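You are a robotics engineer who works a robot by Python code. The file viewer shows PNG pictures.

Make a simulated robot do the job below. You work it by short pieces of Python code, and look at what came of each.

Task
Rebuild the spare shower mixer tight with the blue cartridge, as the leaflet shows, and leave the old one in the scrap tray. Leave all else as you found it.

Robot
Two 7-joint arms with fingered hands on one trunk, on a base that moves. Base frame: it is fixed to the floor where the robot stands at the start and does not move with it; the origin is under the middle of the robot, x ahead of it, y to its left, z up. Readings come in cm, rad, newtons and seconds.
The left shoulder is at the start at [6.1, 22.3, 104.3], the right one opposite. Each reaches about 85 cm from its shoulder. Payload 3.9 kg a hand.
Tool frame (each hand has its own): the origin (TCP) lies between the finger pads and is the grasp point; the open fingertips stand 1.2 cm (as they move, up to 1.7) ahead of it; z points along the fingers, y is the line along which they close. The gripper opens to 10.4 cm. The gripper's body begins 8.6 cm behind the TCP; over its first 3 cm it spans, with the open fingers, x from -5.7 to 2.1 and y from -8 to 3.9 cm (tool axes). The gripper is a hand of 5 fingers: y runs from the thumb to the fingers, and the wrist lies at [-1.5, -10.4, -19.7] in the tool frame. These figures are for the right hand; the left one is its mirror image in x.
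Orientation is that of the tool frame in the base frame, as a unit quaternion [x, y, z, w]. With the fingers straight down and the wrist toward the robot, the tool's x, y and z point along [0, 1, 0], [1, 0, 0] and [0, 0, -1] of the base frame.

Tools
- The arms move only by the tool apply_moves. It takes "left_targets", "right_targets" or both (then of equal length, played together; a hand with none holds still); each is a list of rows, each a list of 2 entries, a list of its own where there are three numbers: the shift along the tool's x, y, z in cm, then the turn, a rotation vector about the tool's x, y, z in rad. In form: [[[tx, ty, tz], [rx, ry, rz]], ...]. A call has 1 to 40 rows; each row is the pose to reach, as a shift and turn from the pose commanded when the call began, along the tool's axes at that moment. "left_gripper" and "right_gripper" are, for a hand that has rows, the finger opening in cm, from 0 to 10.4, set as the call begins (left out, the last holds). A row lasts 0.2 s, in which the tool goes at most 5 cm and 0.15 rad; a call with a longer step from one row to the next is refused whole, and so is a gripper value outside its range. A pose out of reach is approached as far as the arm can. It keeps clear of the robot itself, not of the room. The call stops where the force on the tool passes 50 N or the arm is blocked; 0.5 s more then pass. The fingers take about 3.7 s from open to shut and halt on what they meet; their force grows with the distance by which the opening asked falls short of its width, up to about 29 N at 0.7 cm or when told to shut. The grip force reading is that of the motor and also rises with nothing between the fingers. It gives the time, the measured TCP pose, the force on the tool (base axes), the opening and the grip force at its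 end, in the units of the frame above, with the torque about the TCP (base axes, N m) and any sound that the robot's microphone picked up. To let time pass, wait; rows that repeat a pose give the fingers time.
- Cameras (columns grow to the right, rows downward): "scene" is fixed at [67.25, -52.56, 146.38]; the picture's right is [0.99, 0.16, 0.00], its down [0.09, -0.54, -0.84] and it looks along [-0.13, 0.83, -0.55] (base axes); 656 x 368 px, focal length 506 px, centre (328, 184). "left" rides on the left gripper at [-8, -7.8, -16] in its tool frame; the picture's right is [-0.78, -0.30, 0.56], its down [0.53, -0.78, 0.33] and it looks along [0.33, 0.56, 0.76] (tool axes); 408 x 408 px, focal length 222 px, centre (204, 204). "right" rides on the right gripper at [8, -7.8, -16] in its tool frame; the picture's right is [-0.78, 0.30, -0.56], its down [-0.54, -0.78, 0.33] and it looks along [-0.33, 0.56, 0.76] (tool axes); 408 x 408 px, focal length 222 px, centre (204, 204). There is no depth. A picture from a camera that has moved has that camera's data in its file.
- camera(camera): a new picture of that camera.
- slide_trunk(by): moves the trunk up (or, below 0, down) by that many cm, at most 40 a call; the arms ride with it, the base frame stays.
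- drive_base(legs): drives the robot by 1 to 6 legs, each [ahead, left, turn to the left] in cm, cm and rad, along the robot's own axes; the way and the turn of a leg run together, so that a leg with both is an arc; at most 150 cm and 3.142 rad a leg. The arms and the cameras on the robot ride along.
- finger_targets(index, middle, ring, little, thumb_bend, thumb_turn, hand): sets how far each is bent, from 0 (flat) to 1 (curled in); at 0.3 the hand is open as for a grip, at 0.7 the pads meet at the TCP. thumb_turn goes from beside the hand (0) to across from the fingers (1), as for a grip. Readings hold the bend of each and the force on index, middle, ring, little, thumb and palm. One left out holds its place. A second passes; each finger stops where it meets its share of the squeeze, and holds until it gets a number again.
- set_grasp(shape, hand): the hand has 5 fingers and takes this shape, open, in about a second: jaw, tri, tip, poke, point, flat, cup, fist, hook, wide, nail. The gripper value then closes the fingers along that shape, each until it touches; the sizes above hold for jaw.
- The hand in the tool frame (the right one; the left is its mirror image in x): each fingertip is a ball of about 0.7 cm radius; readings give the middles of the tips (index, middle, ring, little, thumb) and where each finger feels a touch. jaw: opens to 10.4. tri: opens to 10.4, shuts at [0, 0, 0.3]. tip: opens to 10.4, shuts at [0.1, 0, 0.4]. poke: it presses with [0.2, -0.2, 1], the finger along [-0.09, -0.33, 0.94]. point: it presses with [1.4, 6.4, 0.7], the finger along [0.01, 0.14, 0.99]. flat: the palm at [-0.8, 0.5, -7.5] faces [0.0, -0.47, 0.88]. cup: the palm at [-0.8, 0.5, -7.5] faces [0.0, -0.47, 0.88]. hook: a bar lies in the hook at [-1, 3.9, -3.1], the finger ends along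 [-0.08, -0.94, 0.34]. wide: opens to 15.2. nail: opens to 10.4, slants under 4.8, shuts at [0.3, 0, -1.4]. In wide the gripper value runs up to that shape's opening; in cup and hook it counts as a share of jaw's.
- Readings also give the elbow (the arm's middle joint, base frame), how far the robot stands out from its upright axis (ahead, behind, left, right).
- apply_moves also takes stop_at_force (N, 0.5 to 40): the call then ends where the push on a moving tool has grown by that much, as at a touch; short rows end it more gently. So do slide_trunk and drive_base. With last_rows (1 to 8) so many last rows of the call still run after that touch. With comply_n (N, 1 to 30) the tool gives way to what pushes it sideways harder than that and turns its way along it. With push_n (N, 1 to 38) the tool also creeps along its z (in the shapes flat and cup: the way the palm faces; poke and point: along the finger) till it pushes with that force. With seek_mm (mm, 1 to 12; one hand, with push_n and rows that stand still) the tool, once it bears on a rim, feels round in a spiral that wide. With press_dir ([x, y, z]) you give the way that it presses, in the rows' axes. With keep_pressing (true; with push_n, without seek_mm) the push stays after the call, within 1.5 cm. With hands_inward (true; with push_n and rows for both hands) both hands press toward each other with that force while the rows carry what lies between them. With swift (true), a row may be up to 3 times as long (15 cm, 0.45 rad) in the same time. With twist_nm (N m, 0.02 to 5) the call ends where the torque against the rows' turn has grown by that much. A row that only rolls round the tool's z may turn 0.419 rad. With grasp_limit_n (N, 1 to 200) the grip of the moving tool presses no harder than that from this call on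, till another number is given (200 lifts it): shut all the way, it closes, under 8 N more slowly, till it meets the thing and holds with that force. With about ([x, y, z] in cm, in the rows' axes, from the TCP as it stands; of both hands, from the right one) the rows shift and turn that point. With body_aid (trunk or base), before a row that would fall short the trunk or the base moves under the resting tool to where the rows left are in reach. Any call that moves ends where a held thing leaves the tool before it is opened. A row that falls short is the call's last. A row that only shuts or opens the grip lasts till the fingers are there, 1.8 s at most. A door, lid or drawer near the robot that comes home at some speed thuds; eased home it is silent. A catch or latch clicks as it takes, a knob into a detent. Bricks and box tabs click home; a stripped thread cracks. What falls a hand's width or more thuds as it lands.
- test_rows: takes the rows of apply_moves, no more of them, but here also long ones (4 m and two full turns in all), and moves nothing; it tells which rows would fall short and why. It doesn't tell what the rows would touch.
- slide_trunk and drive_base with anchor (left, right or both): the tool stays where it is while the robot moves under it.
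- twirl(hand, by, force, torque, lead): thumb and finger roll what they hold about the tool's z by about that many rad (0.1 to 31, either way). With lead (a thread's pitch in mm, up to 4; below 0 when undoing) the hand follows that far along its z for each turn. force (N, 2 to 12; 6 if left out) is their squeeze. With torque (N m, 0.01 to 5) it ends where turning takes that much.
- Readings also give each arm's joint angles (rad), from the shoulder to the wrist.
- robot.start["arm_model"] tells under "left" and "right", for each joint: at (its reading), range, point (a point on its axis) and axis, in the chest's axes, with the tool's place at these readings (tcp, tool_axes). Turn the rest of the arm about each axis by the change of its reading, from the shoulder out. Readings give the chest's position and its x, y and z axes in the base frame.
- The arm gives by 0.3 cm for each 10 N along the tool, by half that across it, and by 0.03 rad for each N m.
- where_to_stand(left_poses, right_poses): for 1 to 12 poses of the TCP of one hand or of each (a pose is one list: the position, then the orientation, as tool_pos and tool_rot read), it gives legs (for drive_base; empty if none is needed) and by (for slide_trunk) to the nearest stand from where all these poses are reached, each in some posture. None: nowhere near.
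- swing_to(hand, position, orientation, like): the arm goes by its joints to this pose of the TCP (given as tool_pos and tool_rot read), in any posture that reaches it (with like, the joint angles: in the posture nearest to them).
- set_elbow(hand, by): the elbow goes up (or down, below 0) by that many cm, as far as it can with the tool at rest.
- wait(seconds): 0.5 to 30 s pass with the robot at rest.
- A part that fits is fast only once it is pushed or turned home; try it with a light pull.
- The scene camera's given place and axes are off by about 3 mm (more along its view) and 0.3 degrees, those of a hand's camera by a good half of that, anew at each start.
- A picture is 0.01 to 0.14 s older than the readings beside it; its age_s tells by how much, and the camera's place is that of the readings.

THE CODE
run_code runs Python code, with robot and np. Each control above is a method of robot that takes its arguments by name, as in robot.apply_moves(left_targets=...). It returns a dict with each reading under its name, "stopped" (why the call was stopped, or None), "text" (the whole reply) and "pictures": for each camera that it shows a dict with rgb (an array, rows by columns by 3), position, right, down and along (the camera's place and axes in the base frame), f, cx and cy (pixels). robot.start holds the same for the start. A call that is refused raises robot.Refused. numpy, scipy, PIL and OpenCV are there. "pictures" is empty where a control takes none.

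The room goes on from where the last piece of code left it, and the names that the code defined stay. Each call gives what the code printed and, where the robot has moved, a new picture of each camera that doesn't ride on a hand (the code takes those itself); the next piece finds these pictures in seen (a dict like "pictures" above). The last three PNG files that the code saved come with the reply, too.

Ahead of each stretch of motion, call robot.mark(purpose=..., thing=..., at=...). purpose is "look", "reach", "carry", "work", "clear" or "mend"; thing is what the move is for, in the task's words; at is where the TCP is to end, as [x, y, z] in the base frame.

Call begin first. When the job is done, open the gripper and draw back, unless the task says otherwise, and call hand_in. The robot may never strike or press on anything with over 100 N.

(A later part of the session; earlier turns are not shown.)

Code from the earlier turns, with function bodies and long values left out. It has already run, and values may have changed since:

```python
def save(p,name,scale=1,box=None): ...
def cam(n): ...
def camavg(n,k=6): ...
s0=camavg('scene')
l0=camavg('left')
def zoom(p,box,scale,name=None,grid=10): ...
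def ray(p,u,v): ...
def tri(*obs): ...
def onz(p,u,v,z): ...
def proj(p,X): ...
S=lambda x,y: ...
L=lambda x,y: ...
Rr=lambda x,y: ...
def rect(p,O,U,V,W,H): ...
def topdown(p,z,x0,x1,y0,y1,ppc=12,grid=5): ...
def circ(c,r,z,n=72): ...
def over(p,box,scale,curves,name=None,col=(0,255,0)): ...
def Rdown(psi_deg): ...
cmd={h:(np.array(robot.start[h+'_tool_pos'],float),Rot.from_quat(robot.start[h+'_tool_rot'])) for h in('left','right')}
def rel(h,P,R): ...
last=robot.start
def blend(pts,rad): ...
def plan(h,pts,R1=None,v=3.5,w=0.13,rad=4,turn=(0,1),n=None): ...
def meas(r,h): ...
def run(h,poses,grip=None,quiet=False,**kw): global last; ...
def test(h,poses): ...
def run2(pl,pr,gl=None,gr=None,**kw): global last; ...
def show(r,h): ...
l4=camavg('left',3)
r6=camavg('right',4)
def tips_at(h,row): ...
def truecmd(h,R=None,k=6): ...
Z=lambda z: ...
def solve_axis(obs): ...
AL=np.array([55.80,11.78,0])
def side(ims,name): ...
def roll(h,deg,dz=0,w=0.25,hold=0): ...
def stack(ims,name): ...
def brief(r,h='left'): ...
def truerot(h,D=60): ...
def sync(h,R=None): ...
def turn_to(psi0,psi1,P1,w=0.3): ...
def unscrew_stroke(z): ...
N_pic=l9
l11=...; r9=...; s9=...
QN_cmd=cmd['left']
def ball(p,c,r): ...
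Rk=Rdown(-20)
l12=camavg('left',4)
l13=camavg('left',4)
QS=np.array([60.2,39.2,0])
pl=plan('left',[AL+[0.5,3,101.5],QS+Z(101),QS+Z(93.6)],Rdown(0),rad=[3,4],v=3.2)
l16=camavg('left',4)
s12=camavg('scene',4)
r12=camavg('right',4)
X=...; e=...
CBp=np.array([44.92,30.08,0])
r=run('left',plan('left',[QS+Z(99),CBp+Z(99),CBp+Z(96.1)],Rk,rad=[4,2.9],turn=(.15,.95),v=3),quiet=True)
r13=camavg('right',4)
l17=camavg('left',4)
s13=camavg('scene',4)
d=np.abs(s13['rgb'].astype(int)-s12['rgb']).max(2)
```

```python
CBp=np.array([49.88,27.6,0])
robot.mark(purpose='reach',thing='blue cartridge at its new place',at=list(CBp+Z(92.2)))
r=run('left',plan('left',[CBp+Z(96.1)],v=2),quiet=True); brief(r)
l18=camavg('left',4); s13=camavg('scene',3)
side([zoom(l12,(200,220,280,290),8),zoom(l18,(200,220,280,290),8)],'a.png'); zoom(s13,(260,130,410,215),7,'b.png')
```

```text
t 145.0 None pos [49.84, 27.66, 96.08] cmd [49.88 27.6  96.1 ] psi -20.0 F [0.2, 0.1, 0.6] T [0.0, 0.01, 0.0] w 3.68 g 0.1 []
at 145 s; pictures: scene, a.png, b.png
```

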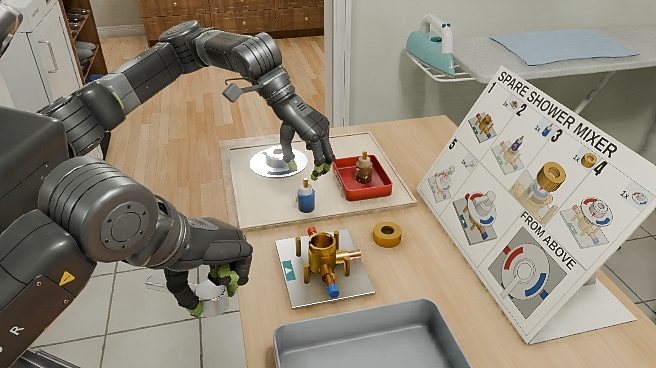

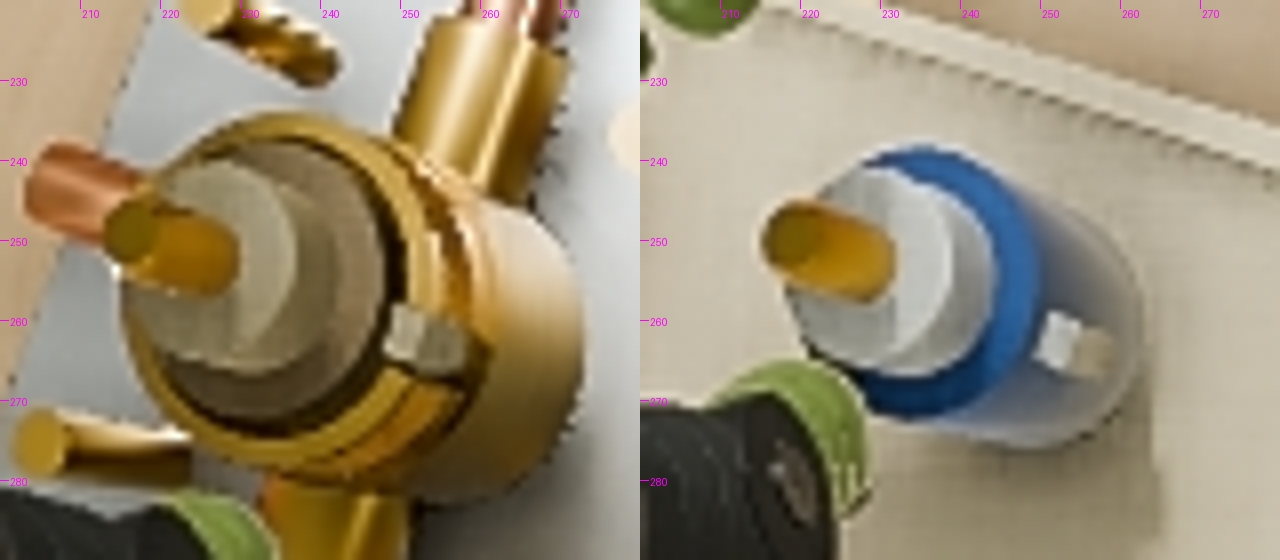

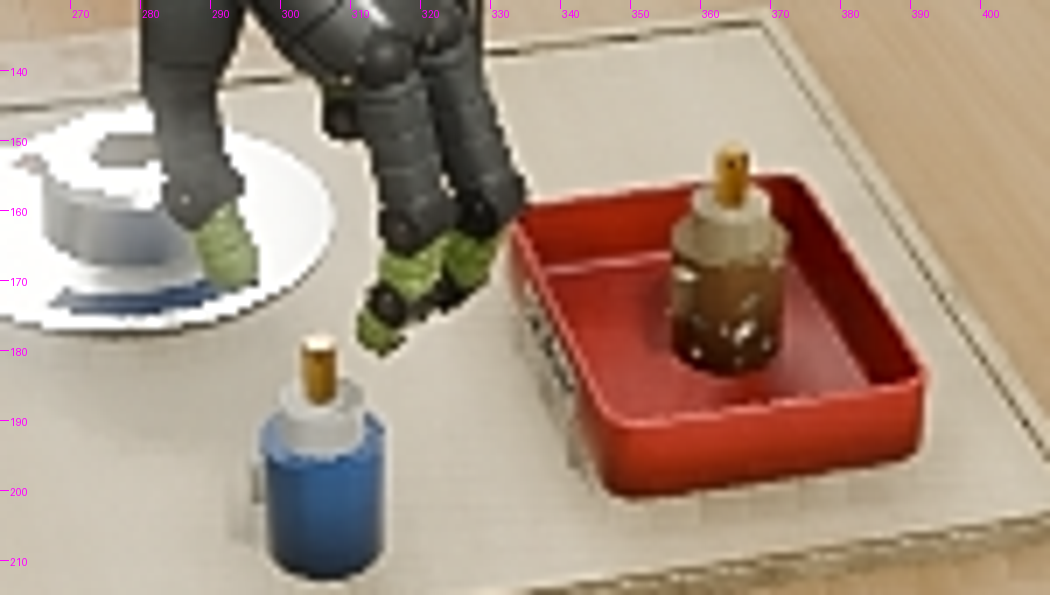

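```python
a=onz(l12,200+134/8,220+234/8,95.35); b=onz(l18,200+(790-640)/8,220+239/8,93.92); print(a,b,b-a+AL)
CBp=np.r_[(b-a+AL)[:2],0]; CBp=(CBp*2+np.array([49.88,27.55,0]))/3; print(CBp)
r=run('left',plan('left',[CBp+Z(92.22)],v=1.2),grip=3.2,stop_at_force=3,quiet=True); brief(r)
if r['stopped']: sync('left',Rk)
l19=camavg('left',3)
if not r['stopped']:
    r=run('left',[cmd['left']]*2,grip=0.0,grasp_limit_n=13)
l20=camavg('left',3); s14=camavg('scene',3)
side([zoom(p,(180,210,255,285),6) for p in (l13,l19,l20)],'a.png'); zoom(s14,(280,160,335,220),9,'b.png')
```

```text
[56.01 11.9  95.35] [50.04 27.66 93.92] [49.83 27.54 -1.43]
[49.84666667 27.54333333  0.        ]
t 146.9 None pos [49.64, 27.48, 92.13] cmd [49.85 27.54 92.22] psi -20.0 F [0.1, 0.6, -0.1] T [0.0, 0.02, -0.01] w 3.31 g 0.1 []
t 148.9 stopped: None
  tool_pos [49.64, 27.51, 92.13]
  wrist_force [0.0, 0.6, 0.4]
  torque [0.04, 0.0, 0.02]
  width 1.69
  grip_force 8.8
  finger forces [2.9, 4.9, 0.0, 0.1, 7.5, 0.0]
  fingertips [[-0.81, 1.19, 0.28], [0.88, 1.61, 0.33], [2.31, -0.82, -6.21], [3.63, -0.84, -6.81], [-0.02, -1.57, 0.33]]
  joint angles [2.169, 1.237, -1.796, 2.042, 1.47, -1.084, 0.515]
  psi -20.0 z [-0.003 -0.002 -1.   ] cmd [49.85 27.54 92.22]
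  * left_mean force: [0.01, -0.14, 0.21]
  * left_touch: [[-0.5, 0.91, 0.44], [0.8, 1.27, 0.45], -, -, [0.12, -1.08, 0.33]]
  * left joints allow a turn about the tool's z of: [3.142, -2.793]
at 149 s; pictures: scene, a.png, b.png
```

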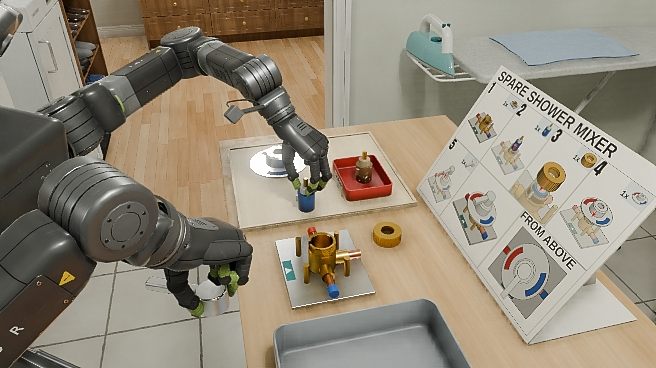

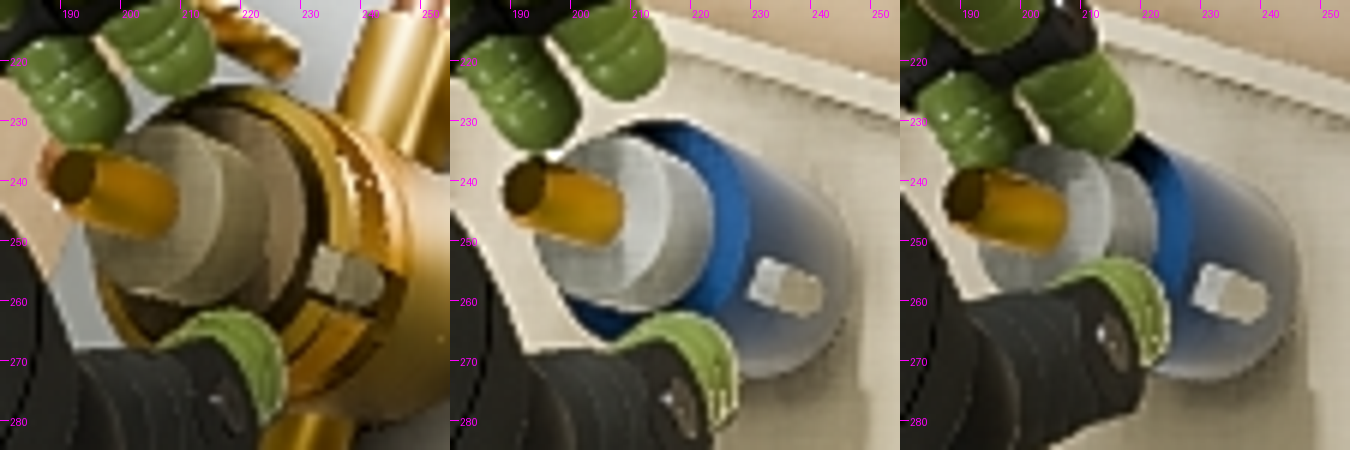

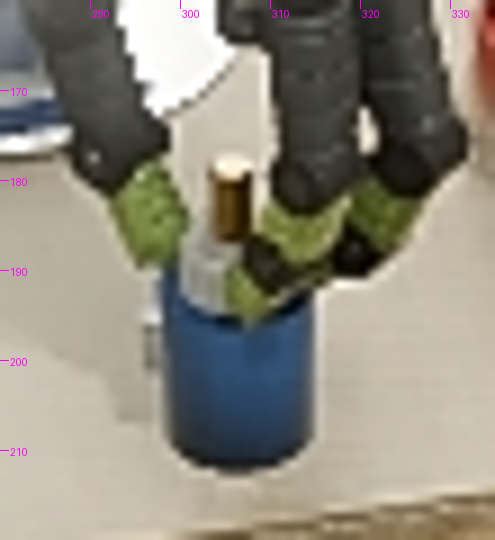

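```python
robot.mark(purpose='carry',thing='blue cartridge, into the mixer body',at=list(AL+Z(93.55)))
r=run('left',plan('left',[CBp+Z(101),AL+Z(101),AL+Z(98.2)],rad=[5,2.8],v=2.8))
l21=camavg('left',4); s15=camavg('scene',4); r15=camavg('right',4)
def cart(c,dz):
    return [circ(c,.48,95.35+dz),circ(c,1.1,93.6+dz),circ(c,1.68,92.35+dz),circ(c,1.68,88.25+dz)]
dz=r['left_tool_pos'][2]-93.55
ALc=np.array([56.03,11.93]); ARc=np.array([55.76,11.98]); ASc=np.array([55.93,11.9])
side([over(l13,(175,210,265,290),7,cart(ALc,0)+[circ(ALc,1.8,92.1)]),over(l21,(175,210,275,290),7,cart(ALc,dz)+[circ(ALc,1.8,92.1)])],'a.png')
side([over(s15,(295,190,350,280),9,cart(ASc,dz)+[circ(ASc,1.8,92.1)]),over(r15,(165,75,240,165),9,cart(ARc,dz)+[circ(ARc,1.8,92.1)])],'c.png')
```

```text
t 152.9 stopped: None
  tool_pos [55.65, 11.77, 98.1]
  wrist_force [0.3, 0.0, -0.9]
  torque [0.0, 0.04, 0.0]
  width 1.65
  grip_force 9.2
  finger forces [2.3, 6.2, 0.0, 0.0, 8.0, 0.0]
  fingertips [[-0.93, 1.17, 0.3], [0.94, 1.7, 0.34], [2.6, -0.35, -6.65], [3.71, -0.45, -7.04], [0.05, -1.6, 0.36]]
  joint angles [2.248, 0.705, -1.775, 1.784, 1.515, -1.129, 0.796]
  psi -20.0 z [-0.003 -0.002 -1.   ] cmd [55.8  11.78 98.2 ]
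  * left_touch: [[-0.42, 0.85, 0.25], [0.75, 1.32, 0.35], -, -, [0.19, -0.97, 0.25]]
  * left joints allow a turn about the tool's z of: [2.094, -2.443]
at 153 s; pictures: scene, a.png, c.png
```

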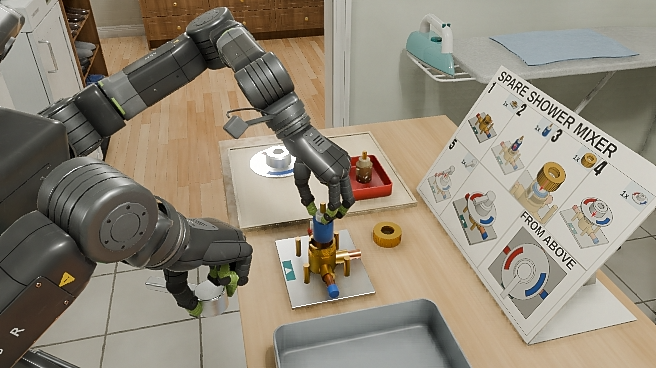

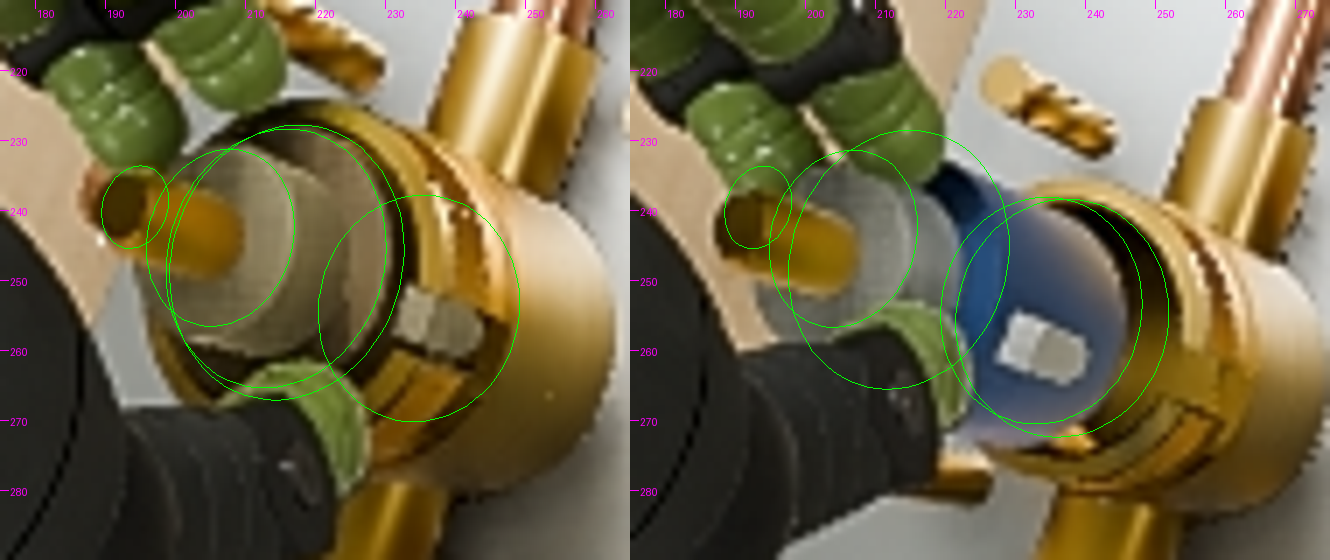

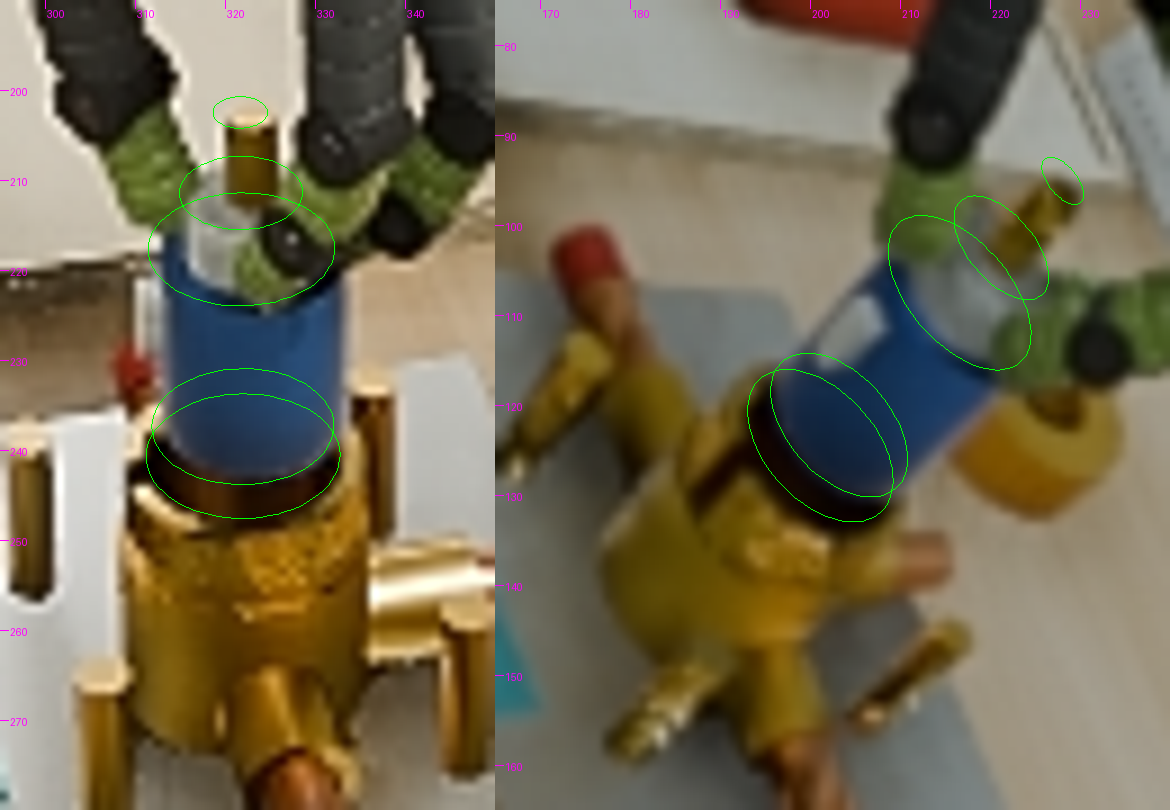

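```python
Rk2=Rdown(-15.5); AK=AL+[-.2,-.2,0]
pl=[(AK+Z(98.05),Rdown(-17.5)),(AK+Z(97.85),Rk2)]+[(AK+Z(z),Rk2) for z in(97.6,97.3,97.0,96.6,96.2,95.85)]
r=run('left',pl,stop_at_force=2.5)
if r['stopped']: sync('left',Rk2)
l22=camavg('left',4); s15=camavg('scene',4); r15=camavg('right',4)
side([zoom(l13,(180,215,265,285),8),zoom(l22,(180,215,265,285),8)],'a.png')
side([zoom(s15,(295,200,350,275),9),zoom(r15,(165,85,240,160),9)],'c.png')
```

```text
t 155.0 stopped: None
  tool_pos [55.55, 11.66, 95.67]
  wrist_force [-0.4, 0.0, -0.7]
  torque [-0.03, 0.0, 0.02]
  width 1.65
  grip_force 8.7
  finger forces [2.8, 5.3, 0.0, 0.1, 7.5, 0.0]
  fingertips [[-0.94, 1.23, 0.44], [0.88, 1.57, 0.34], [2.6, -0.35, -6.65], [3.71, -0.45, -7.04], [-0.07, -1.52, 0.34]]
  joint angles [2.224, 0.693, -1.803, 1.826, 1.429, -1.138, 0.934]
  psi -15.4 z [-0.005  0.004 -1.   ] cmd [55.6  11.58 95.85]
  * left_touch: [[-0.54, 0.86, 0.4], [0.76, 1.18, 0.29], -, -, [0.04, -1.11, 0.34]]
  * left joints allow a turn about the tool's z of: [2.269, -2.618]
at 155 s; pictures: scene, a.png, c.png
```

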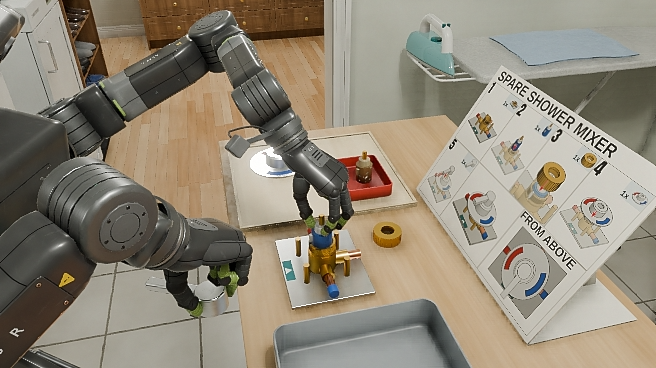

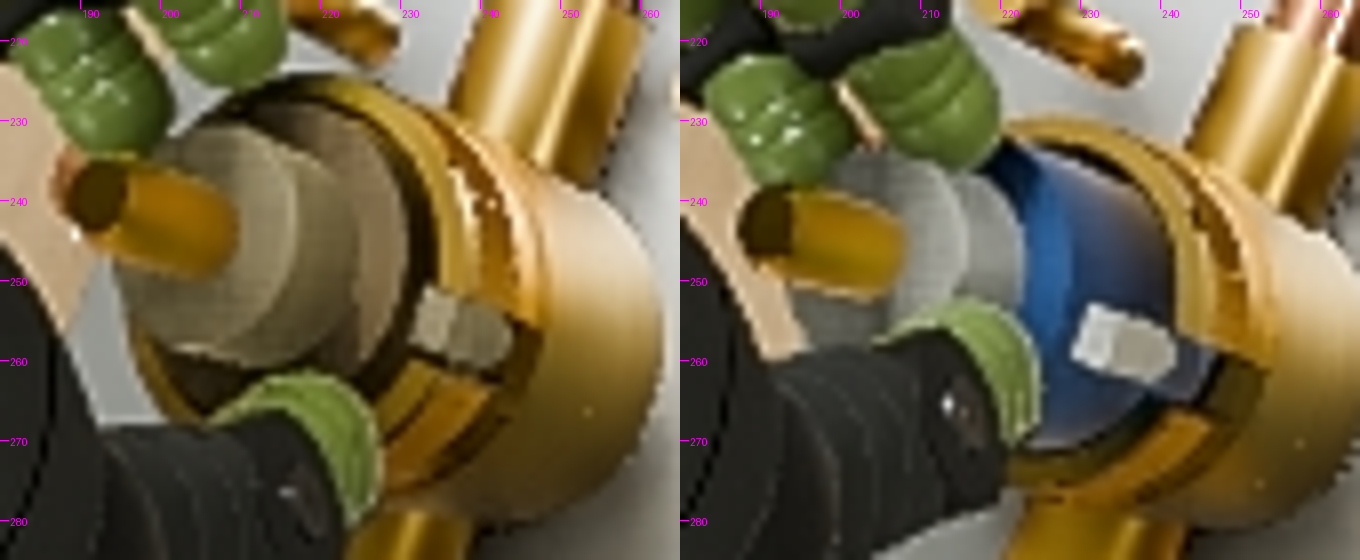

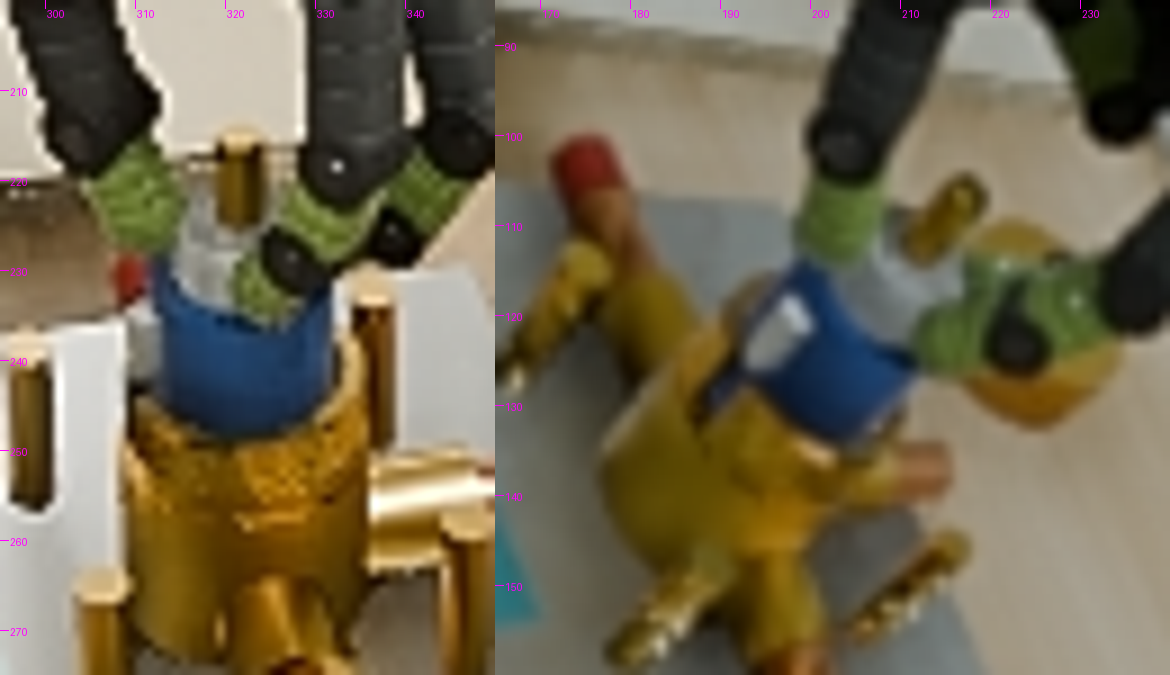

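```python
pl=[(AK+[.04,.04,z],Rk2) for z in np.arange(95.6,92.9,-0.25)]
r=run('left',pl,stop_at_force=5)
if r['stopped']: sync('left',Rk2)
l23=camavg('left',4); s16=camavg('scene',4); r16=camavg('right',4)
side([zoom(l13,(180,215,265,285),8),zoom(l23,(180,215,265,285),8)],'a.png')
side([zoom(s9,(295,210,350,275),10),zoom(s16,(295,210,350,275),10)],'b.png'); side([zoom(r9,(165,95,230,160),9),zoom(r16,(165,95,230,160),9)],'c.png')
```

```text
t 157.7 stopped: stopped in row 11 (left hand): the force on the tool changed by as much as was asked; the commanded pose now lies on the row's line, as far along as the tool got
  tool_pos [55.54, 11.63, 93.89]
  wrist_force [0.7, -2.0, 2.1]
  torque [-0.03, -0.04, -0.04]
  width 1.65
  grip_force 12.6
  finger forces [6.6, 8.9, 0.0, 0.0, 11.4, 0.0]
  fingertips [[-0.76, 1.14, 0.41], [0.78, 1.67, 0.44], [2.6, -0.35, -6.65], [3.71, -0.45, -7.04], [-0.05, -1.45, 0.21]]
  joint angles [2.189, 0.7, -1.812, 1.848, 1.379, -1.115, 0.963]
  psi -15.6 z [-0.001  0.002 -1.   ] cmd [55.54 11.63 93.89]
  * left_touch: [[-0.54, 0.87, 0.52], [0.64, 1.22, 0.37], -, -, [0.05, -0.98, 0.3]]
  * left joints allow a turn about the tool's z of: [2.443, -2.618]
  * stopped in row 11 (left hand): the force on the tool changed by as much as was asked; the commanded pose now lies on the row's line, as far along as the tool got
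at 158 s; pictures: scene, a.png, b.png, c.png
```

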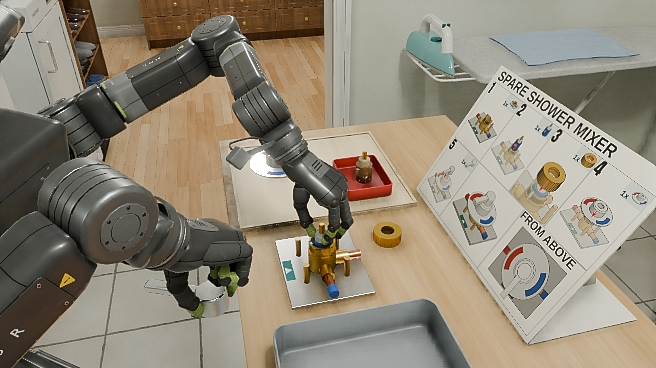

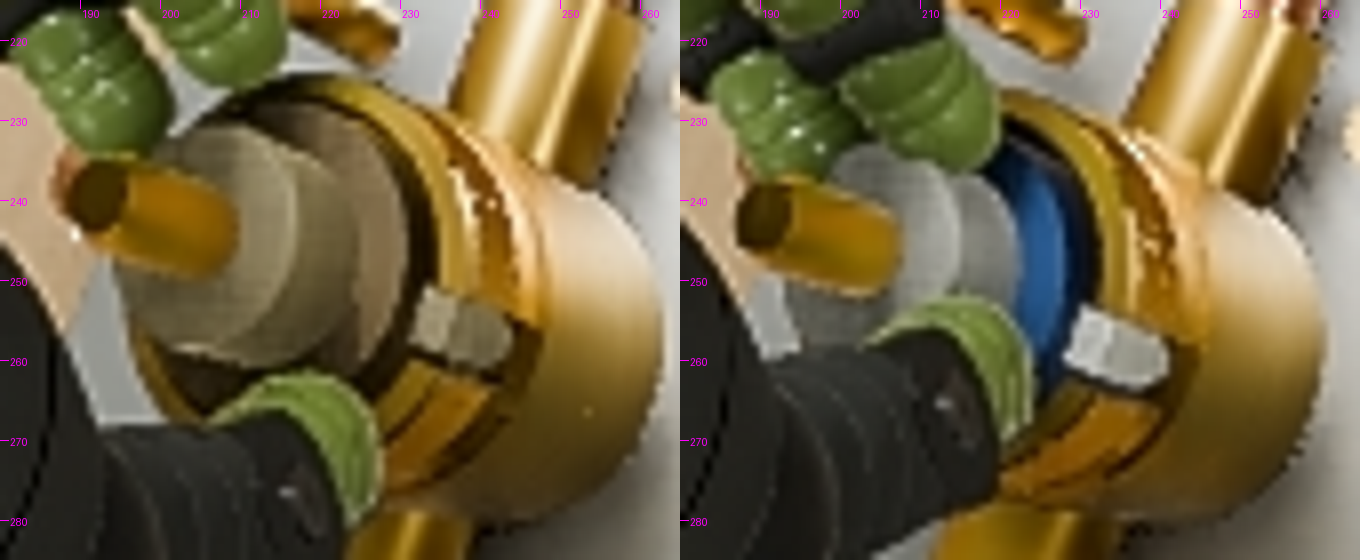

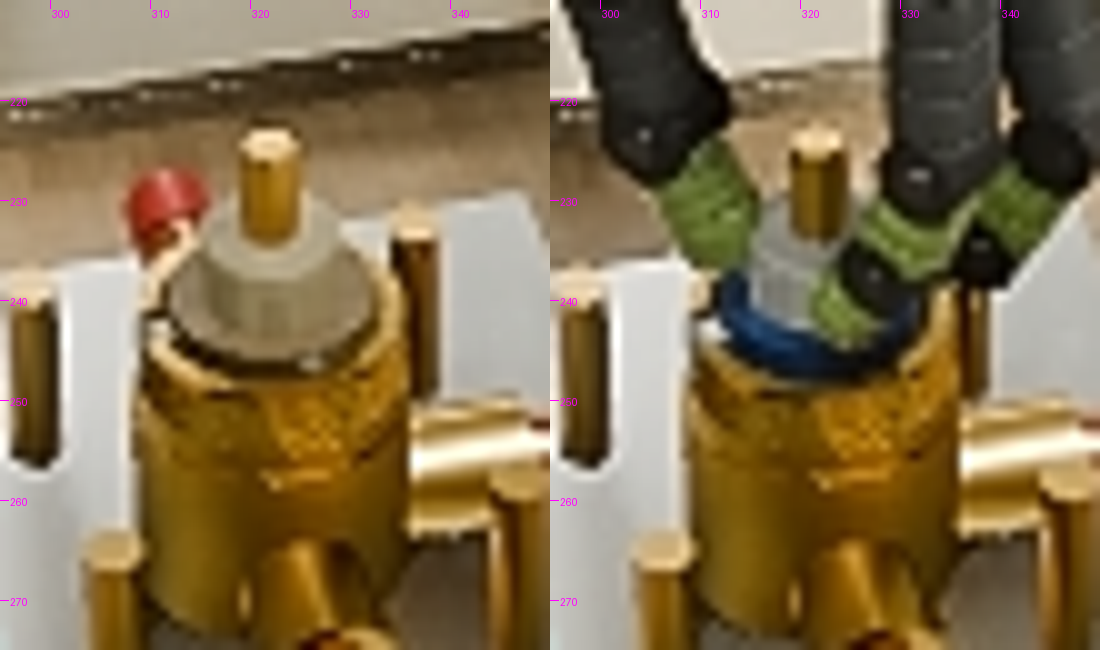

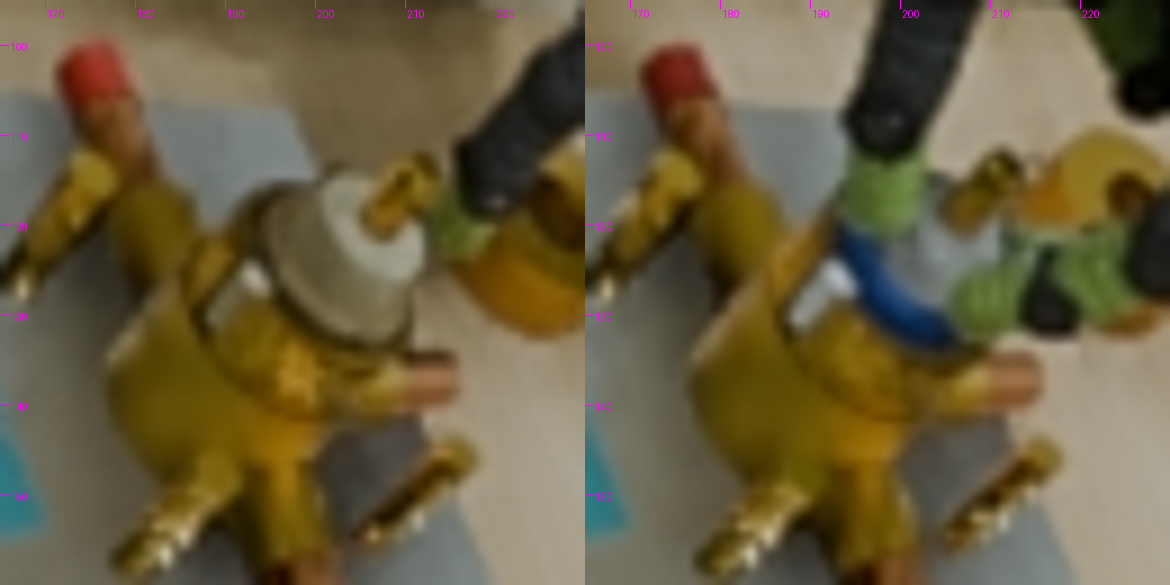

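```python
robot.mark(purpose='work',thing='press the blue cartridge home',at=list(cmd['left'][0]))
print(cmd['left'][0])
r=run('left',[cmd['left']]*6,push_n=11); sync('left',Rk2)
l24=camavg('left',4); s17=camavg('scene',4); r17=camavg('right',4)
side([zoom(l23,(180,215,265,285),8),zoom(l24,(180,215,265,285),8)],'a.png')
side([zoom(p,(303,215,340,260),12) for p in(s9,s16,s17)],'b.png'); side([zoom(p,(180,105,220,145),11) for p in(r9,r16,r17)],'c.png')
```

```text
[55.62876097 11.6178583  93.84614437]
t 159.1 stopped: None
  tool_pos [55.6, 11.56, 93.86]
  wrist_force [-1.0, -0.7, 10.8]
  torque [0.02, -0.03, -0.02]
  width 1.67
  grip_force 13.7
  finger forces [6.7, 9.6, 0.0, 0.0, 13.2, 0.0]
  fingertips [[-0.76, 1.14, 0.41], [0.77, 1.61, 0.3], [2.6, -0.35, -6.65], [3.71, -0.45, -7.04], [-0.05, -1.45, 0.21]]
  joint angles [2.182, 0.7, -1.812, 1.85, 1.368, -1.11, 0.969]
  psi -15.5 z [ 0.007  0.    -1.   ] cmd [55.6  11.56 93.86]
  * left_mean force: [0.11, -0.53, 7.71]
  * left_touch: [[-0.47, 0.9, 0.42], [0.75, 1.2, 0.33], -, -, [0.04, -0.98, 0.31]]
  * left joints allow a turn about the tool's z of: [2.443, -2.793]
at 159 s; pictures: scene, a.png, b.png, c.png
```

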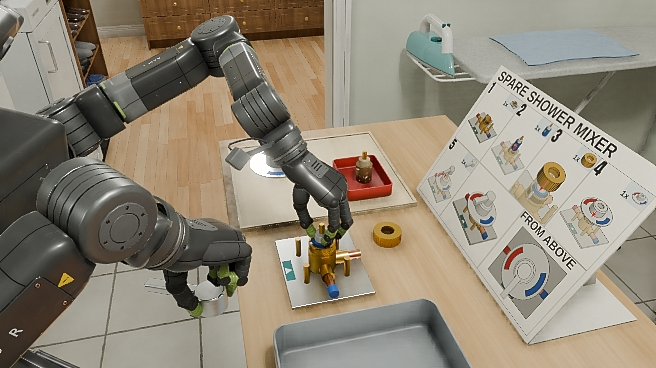

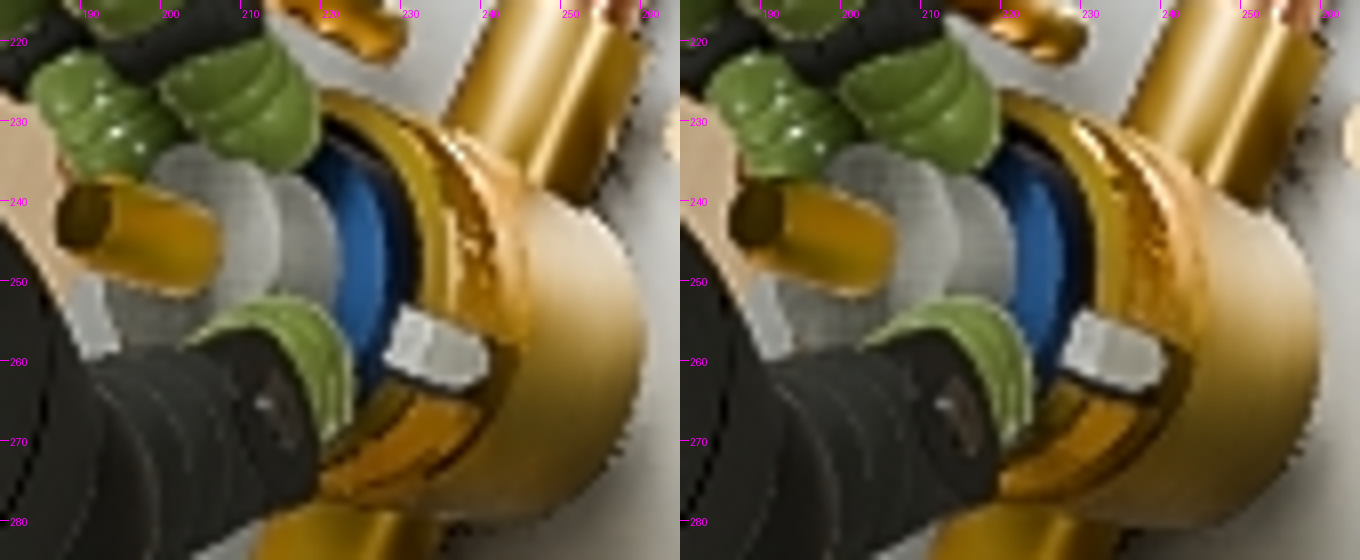

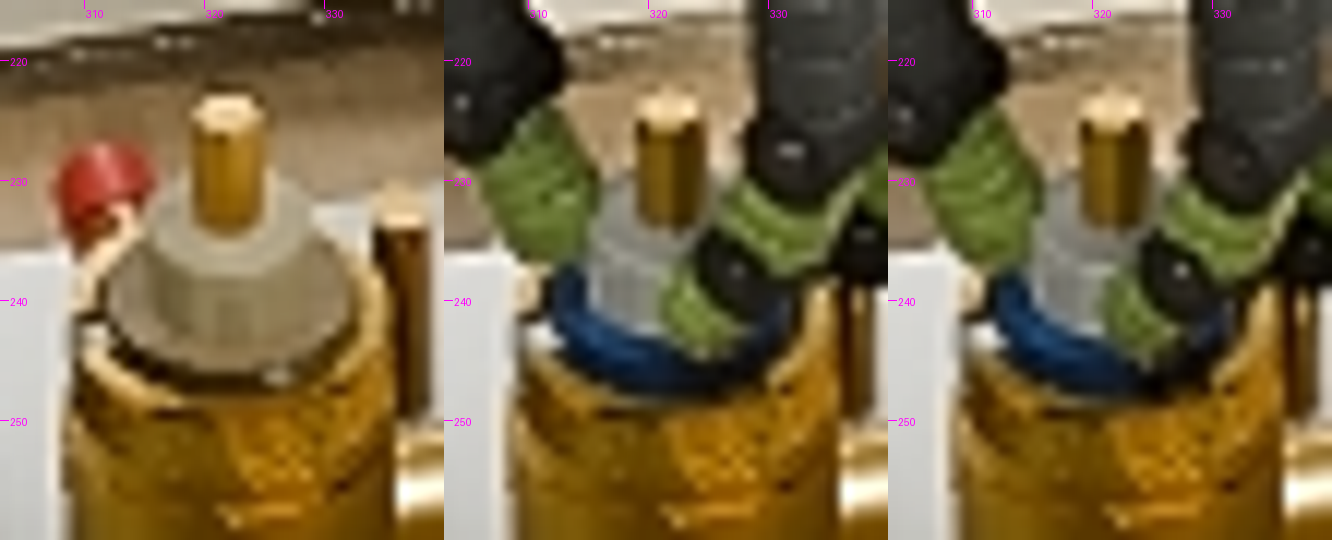

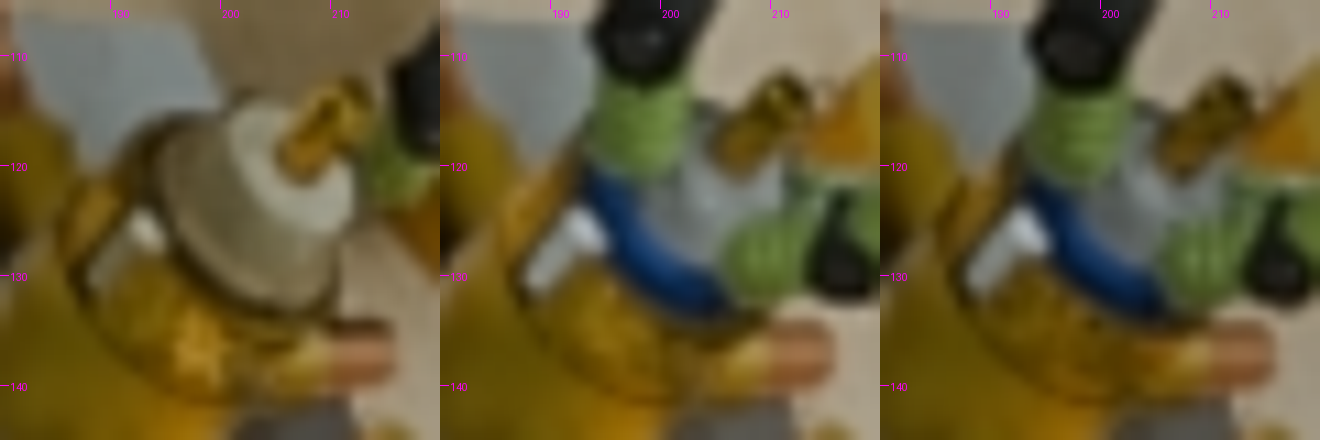

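```python
robot.mark(purpose='clear',thing='blue cartridge',at=list(AL+Z(99)))
p0=cmd['left'][0]
r=run('left',[(np.r_[p0[:2],93.9],Rk2)],grip=3.4,quiet=True); brief(r)
robot.mark(purpose='reach',thing='brass nut',at=list(QN_cmd[0]))
QNp=np.r_[QN_cmd[0][:2],0]
r=run('left',plan('left',[np.r_[p0[:2],100],QNp+Z(99.5),QNp+Z(91.5)],Rdown(20),rad=[3,5],turn=(.15,.95)),grip=6.6,quiet=True); brief(r)
l25=camavg('left',4); s18=camavg('scene',4); r18=camavg('right',4)
over(l25,(170,190,300,310),7,[circ(QNp+[.15,.25,0],2.5,88.15),circ(QNp+[.15,.25,0],1.2,88.15)],'a.png')
side([zoom(p,(303,215,340,260),12) for p in(s9,s18)]+[zoom(p,(368,215,408,255),6) for p in(s12,s18)],'b.png'); side([zoom(p,(180,105,220,145),11) for p in(r9,r18)],'c.png')
```

```text
t 159.7 None pos [55.55, 11.6, 93.92] cmd [55.54 11.66 93.9 ] psi -15.4 F [0.1, -1.3, -0.4] T [0.0, 0.01, 0.0] w 2.09 g 0.1 []
t 162.1 None pos [66.44, 21.4, 91.39] cmd [66.47 21.49 91.5 ] psi 20.0 F [-0.9, 0.2, 0.0] T [0.01, -0.01, -0.01] w 6.4 g 0.0 []
at 162 s; pictures: scene, a.png, b.png, c.png
```

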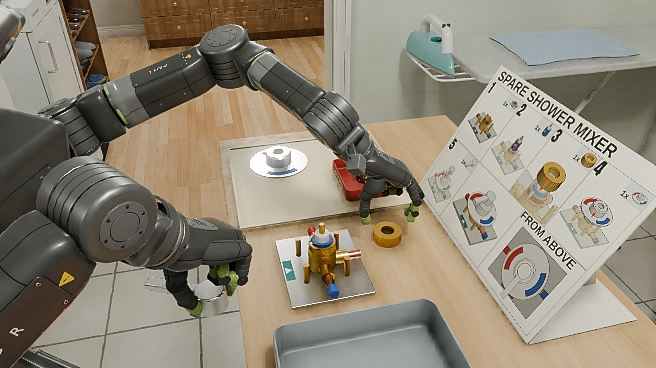

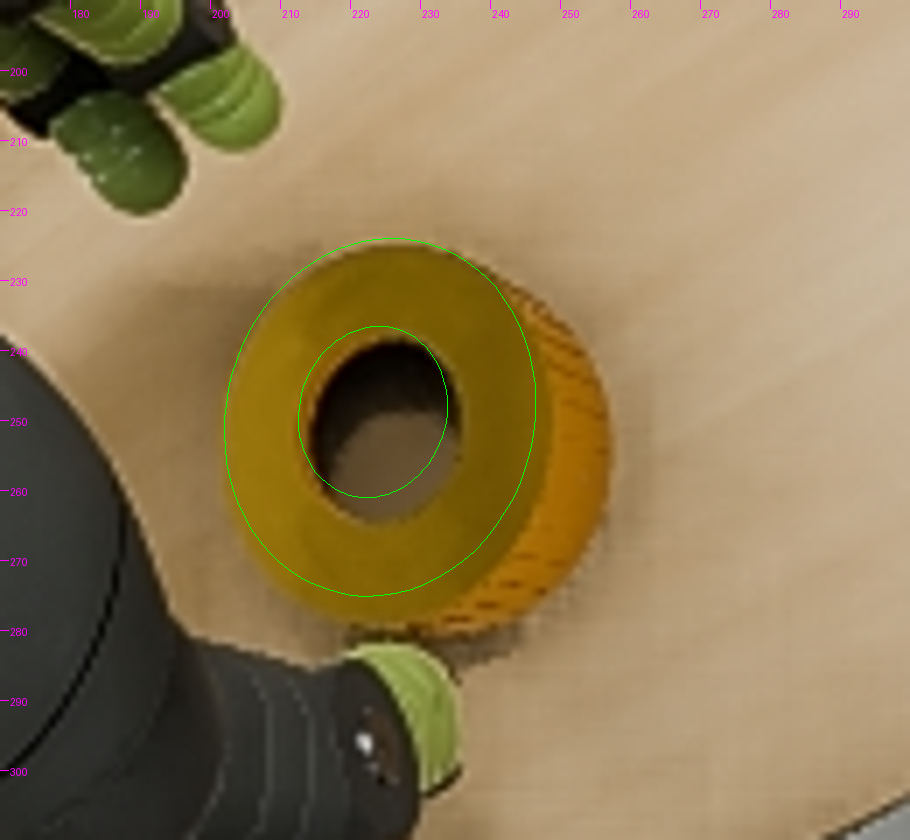

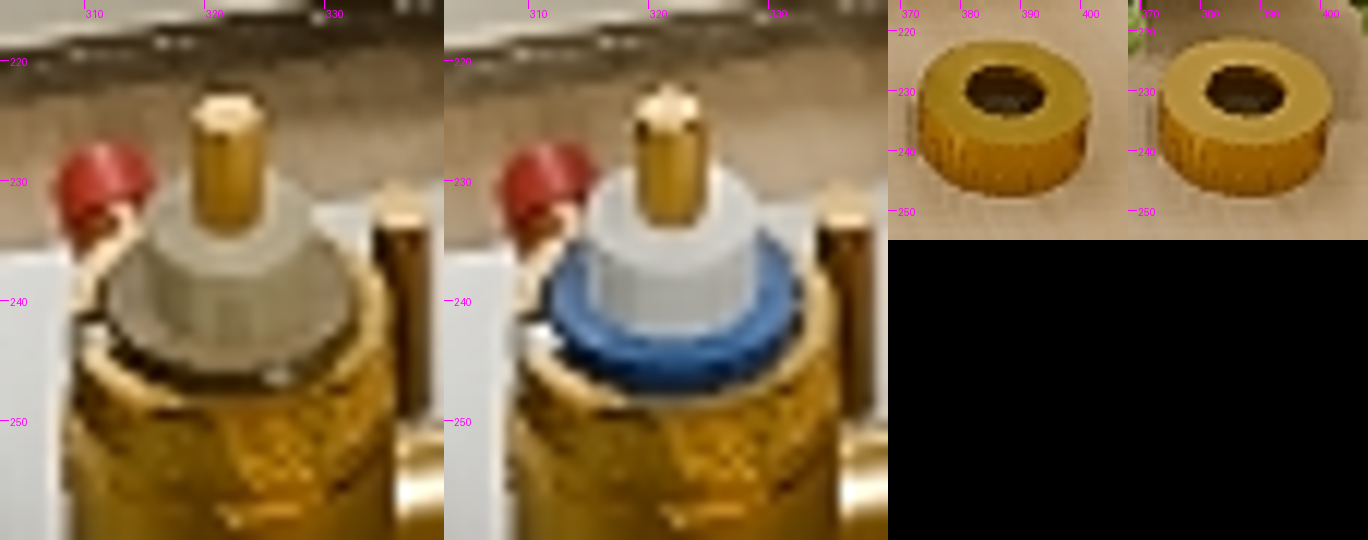

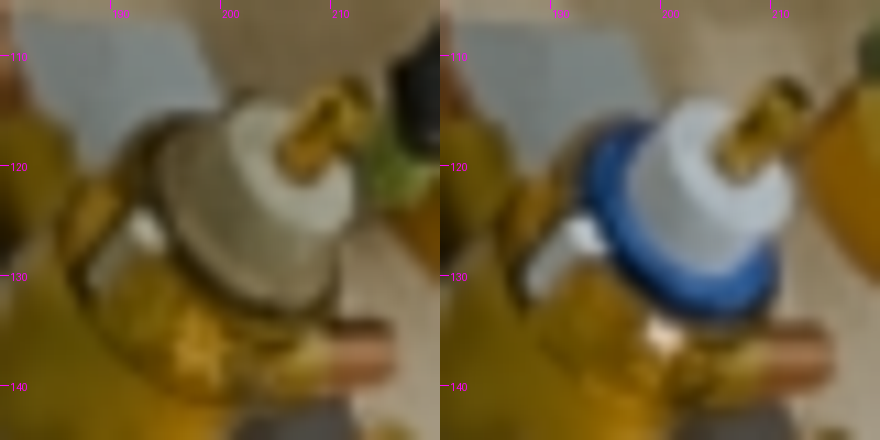

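```python
a=onz(l11,203.5,244.5,88.5); b=onz(l25,225,251.4,88.5); print(a,b,b-a)
G=QNp+np.r_[np.clip((b-a)[:2],-.4,.4),0]*0.7+Z(87.6); print(G)
r=run('left',plan('left',[G],v=1.4),grip=6.1,quiet=True); brief(r)
r=run('left',[cmd['left']]*2,grip=0.0,grasp_limit_n=200)
l26=camavg('left',3)
if r['left_width']>3.3 and r['left_grip_force']>15:
    robot.mark(purpose='carry',thing='brass nut, onto the mixer body',at=list(AL+Z(93.2)))
    pl=plan('left',[np.r_[G[:2],100.5],AL+Z(100.5),AL+Z(97.4)],Rdown(70),rad=[5,3],turn=(.1,.9),v=3.2)
    r=run('left',pl)
l27=camavg('left',4); s19=camavg('scene',4); r19=camavg('right',4)
side([zoom(p,(170,200,260,290),5) for p in (N_pic,l26,l27)],'a.png')
zt=r['left_tool_pos'][2]+0.3
nut=lambda c:[circ(c,2.55,zt),circ(c,1.2,zt),circ(c,2.55,zt-2.0),circ(c,1.1,93.6)]
side([over(s19,(295,190,350,280),9,nut(ASc)),over(r19,(165,75,240,165),9,nut(ARc))],'c.png')
```

```text
[66.34 21.28 88.5 ] [66.24 21.34 88.5 ] [-0.1   0.06  0.  ]
[66.39886089 21.53095032 87.6       ]
t 163.4 None pos [66.35, 21.4, 87.73] cmd [66.4  21.53 87.6 ] psi 19.8 F [-0.6, -0.9, -0.3] T [-0.02, -0.03, -0.01] w 6.02 g 0.1 []
t 165.2 stopped: None
  tool_pos [66.35, 21.42, 87.76]
  wrist_force [0.0, -0.8, -0.1]
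  torque [0.02, -0.02, 0.02]
  width 3.92
  grip_force 29.2
  finger forces [13.5, 13.6, 0.0, 0.0, 27.4, 0.0]
  fingertips [[-1.02, 2.87, 0.34], [0.92, 2.92, 0.37], [2.51, -0.66, -6.26], [3.72, -0.72, -6.75], [-0.03, -2.95, 0.33]]
  joint angles [2.065, 0.599, -1.943, 1.456, 1.22, -1.185, 1.311]
  psi 19.8 z [-0.002  0.001 -1.   ] cmd [66.4  21.53 87.6 ]
  * left_mean force: [0.05, 0.13, 0.25]
  * left_touch: [[-0.79, 2.43, 0.44], [0.67, 2.59, 0.38], -, -, [-0.01, -2.57, 0.29]]
  * left joints allow a turn about the tool's z of: [1.92, -1.571]
t 168.2 stopped: None
  tool_pos [55.71, 11.71, 97.58]
  wrist_force [0.1, -0.8, -1.3]
  torque [-0.02, 0.0, 0.03]
  width 3.88
  grip_force 28.7
  finger forces [15.3, 13.7, 0.1, 0.0, 28.9, 0.1]
  fingertips [[-0.86, 2.88, 0.44], [0.92, 2.92, 0.37], [2.49, -0.45, -6.54], [3.76, -0.46, -7.01], [-0.09, -2.93, 0.28]]
  joint angles [2.346, 0.211, -2.011, 1.424, 1.688, -1.813, 2.234]
  psi 70.1 z [ 0.  0. -1.] cmd [55.8  11.78 97.4 ]
  * left_touch: [[-0.83, 2.47, 0.44], [0.66, 2.63, 0.44], -, -, [-0.11, -2.45, 0.34]]
  * left joints allow a turn about the tool's z of: [3.665, -0.873]
at 168 s; pictures: scene, a.png, c.png
```

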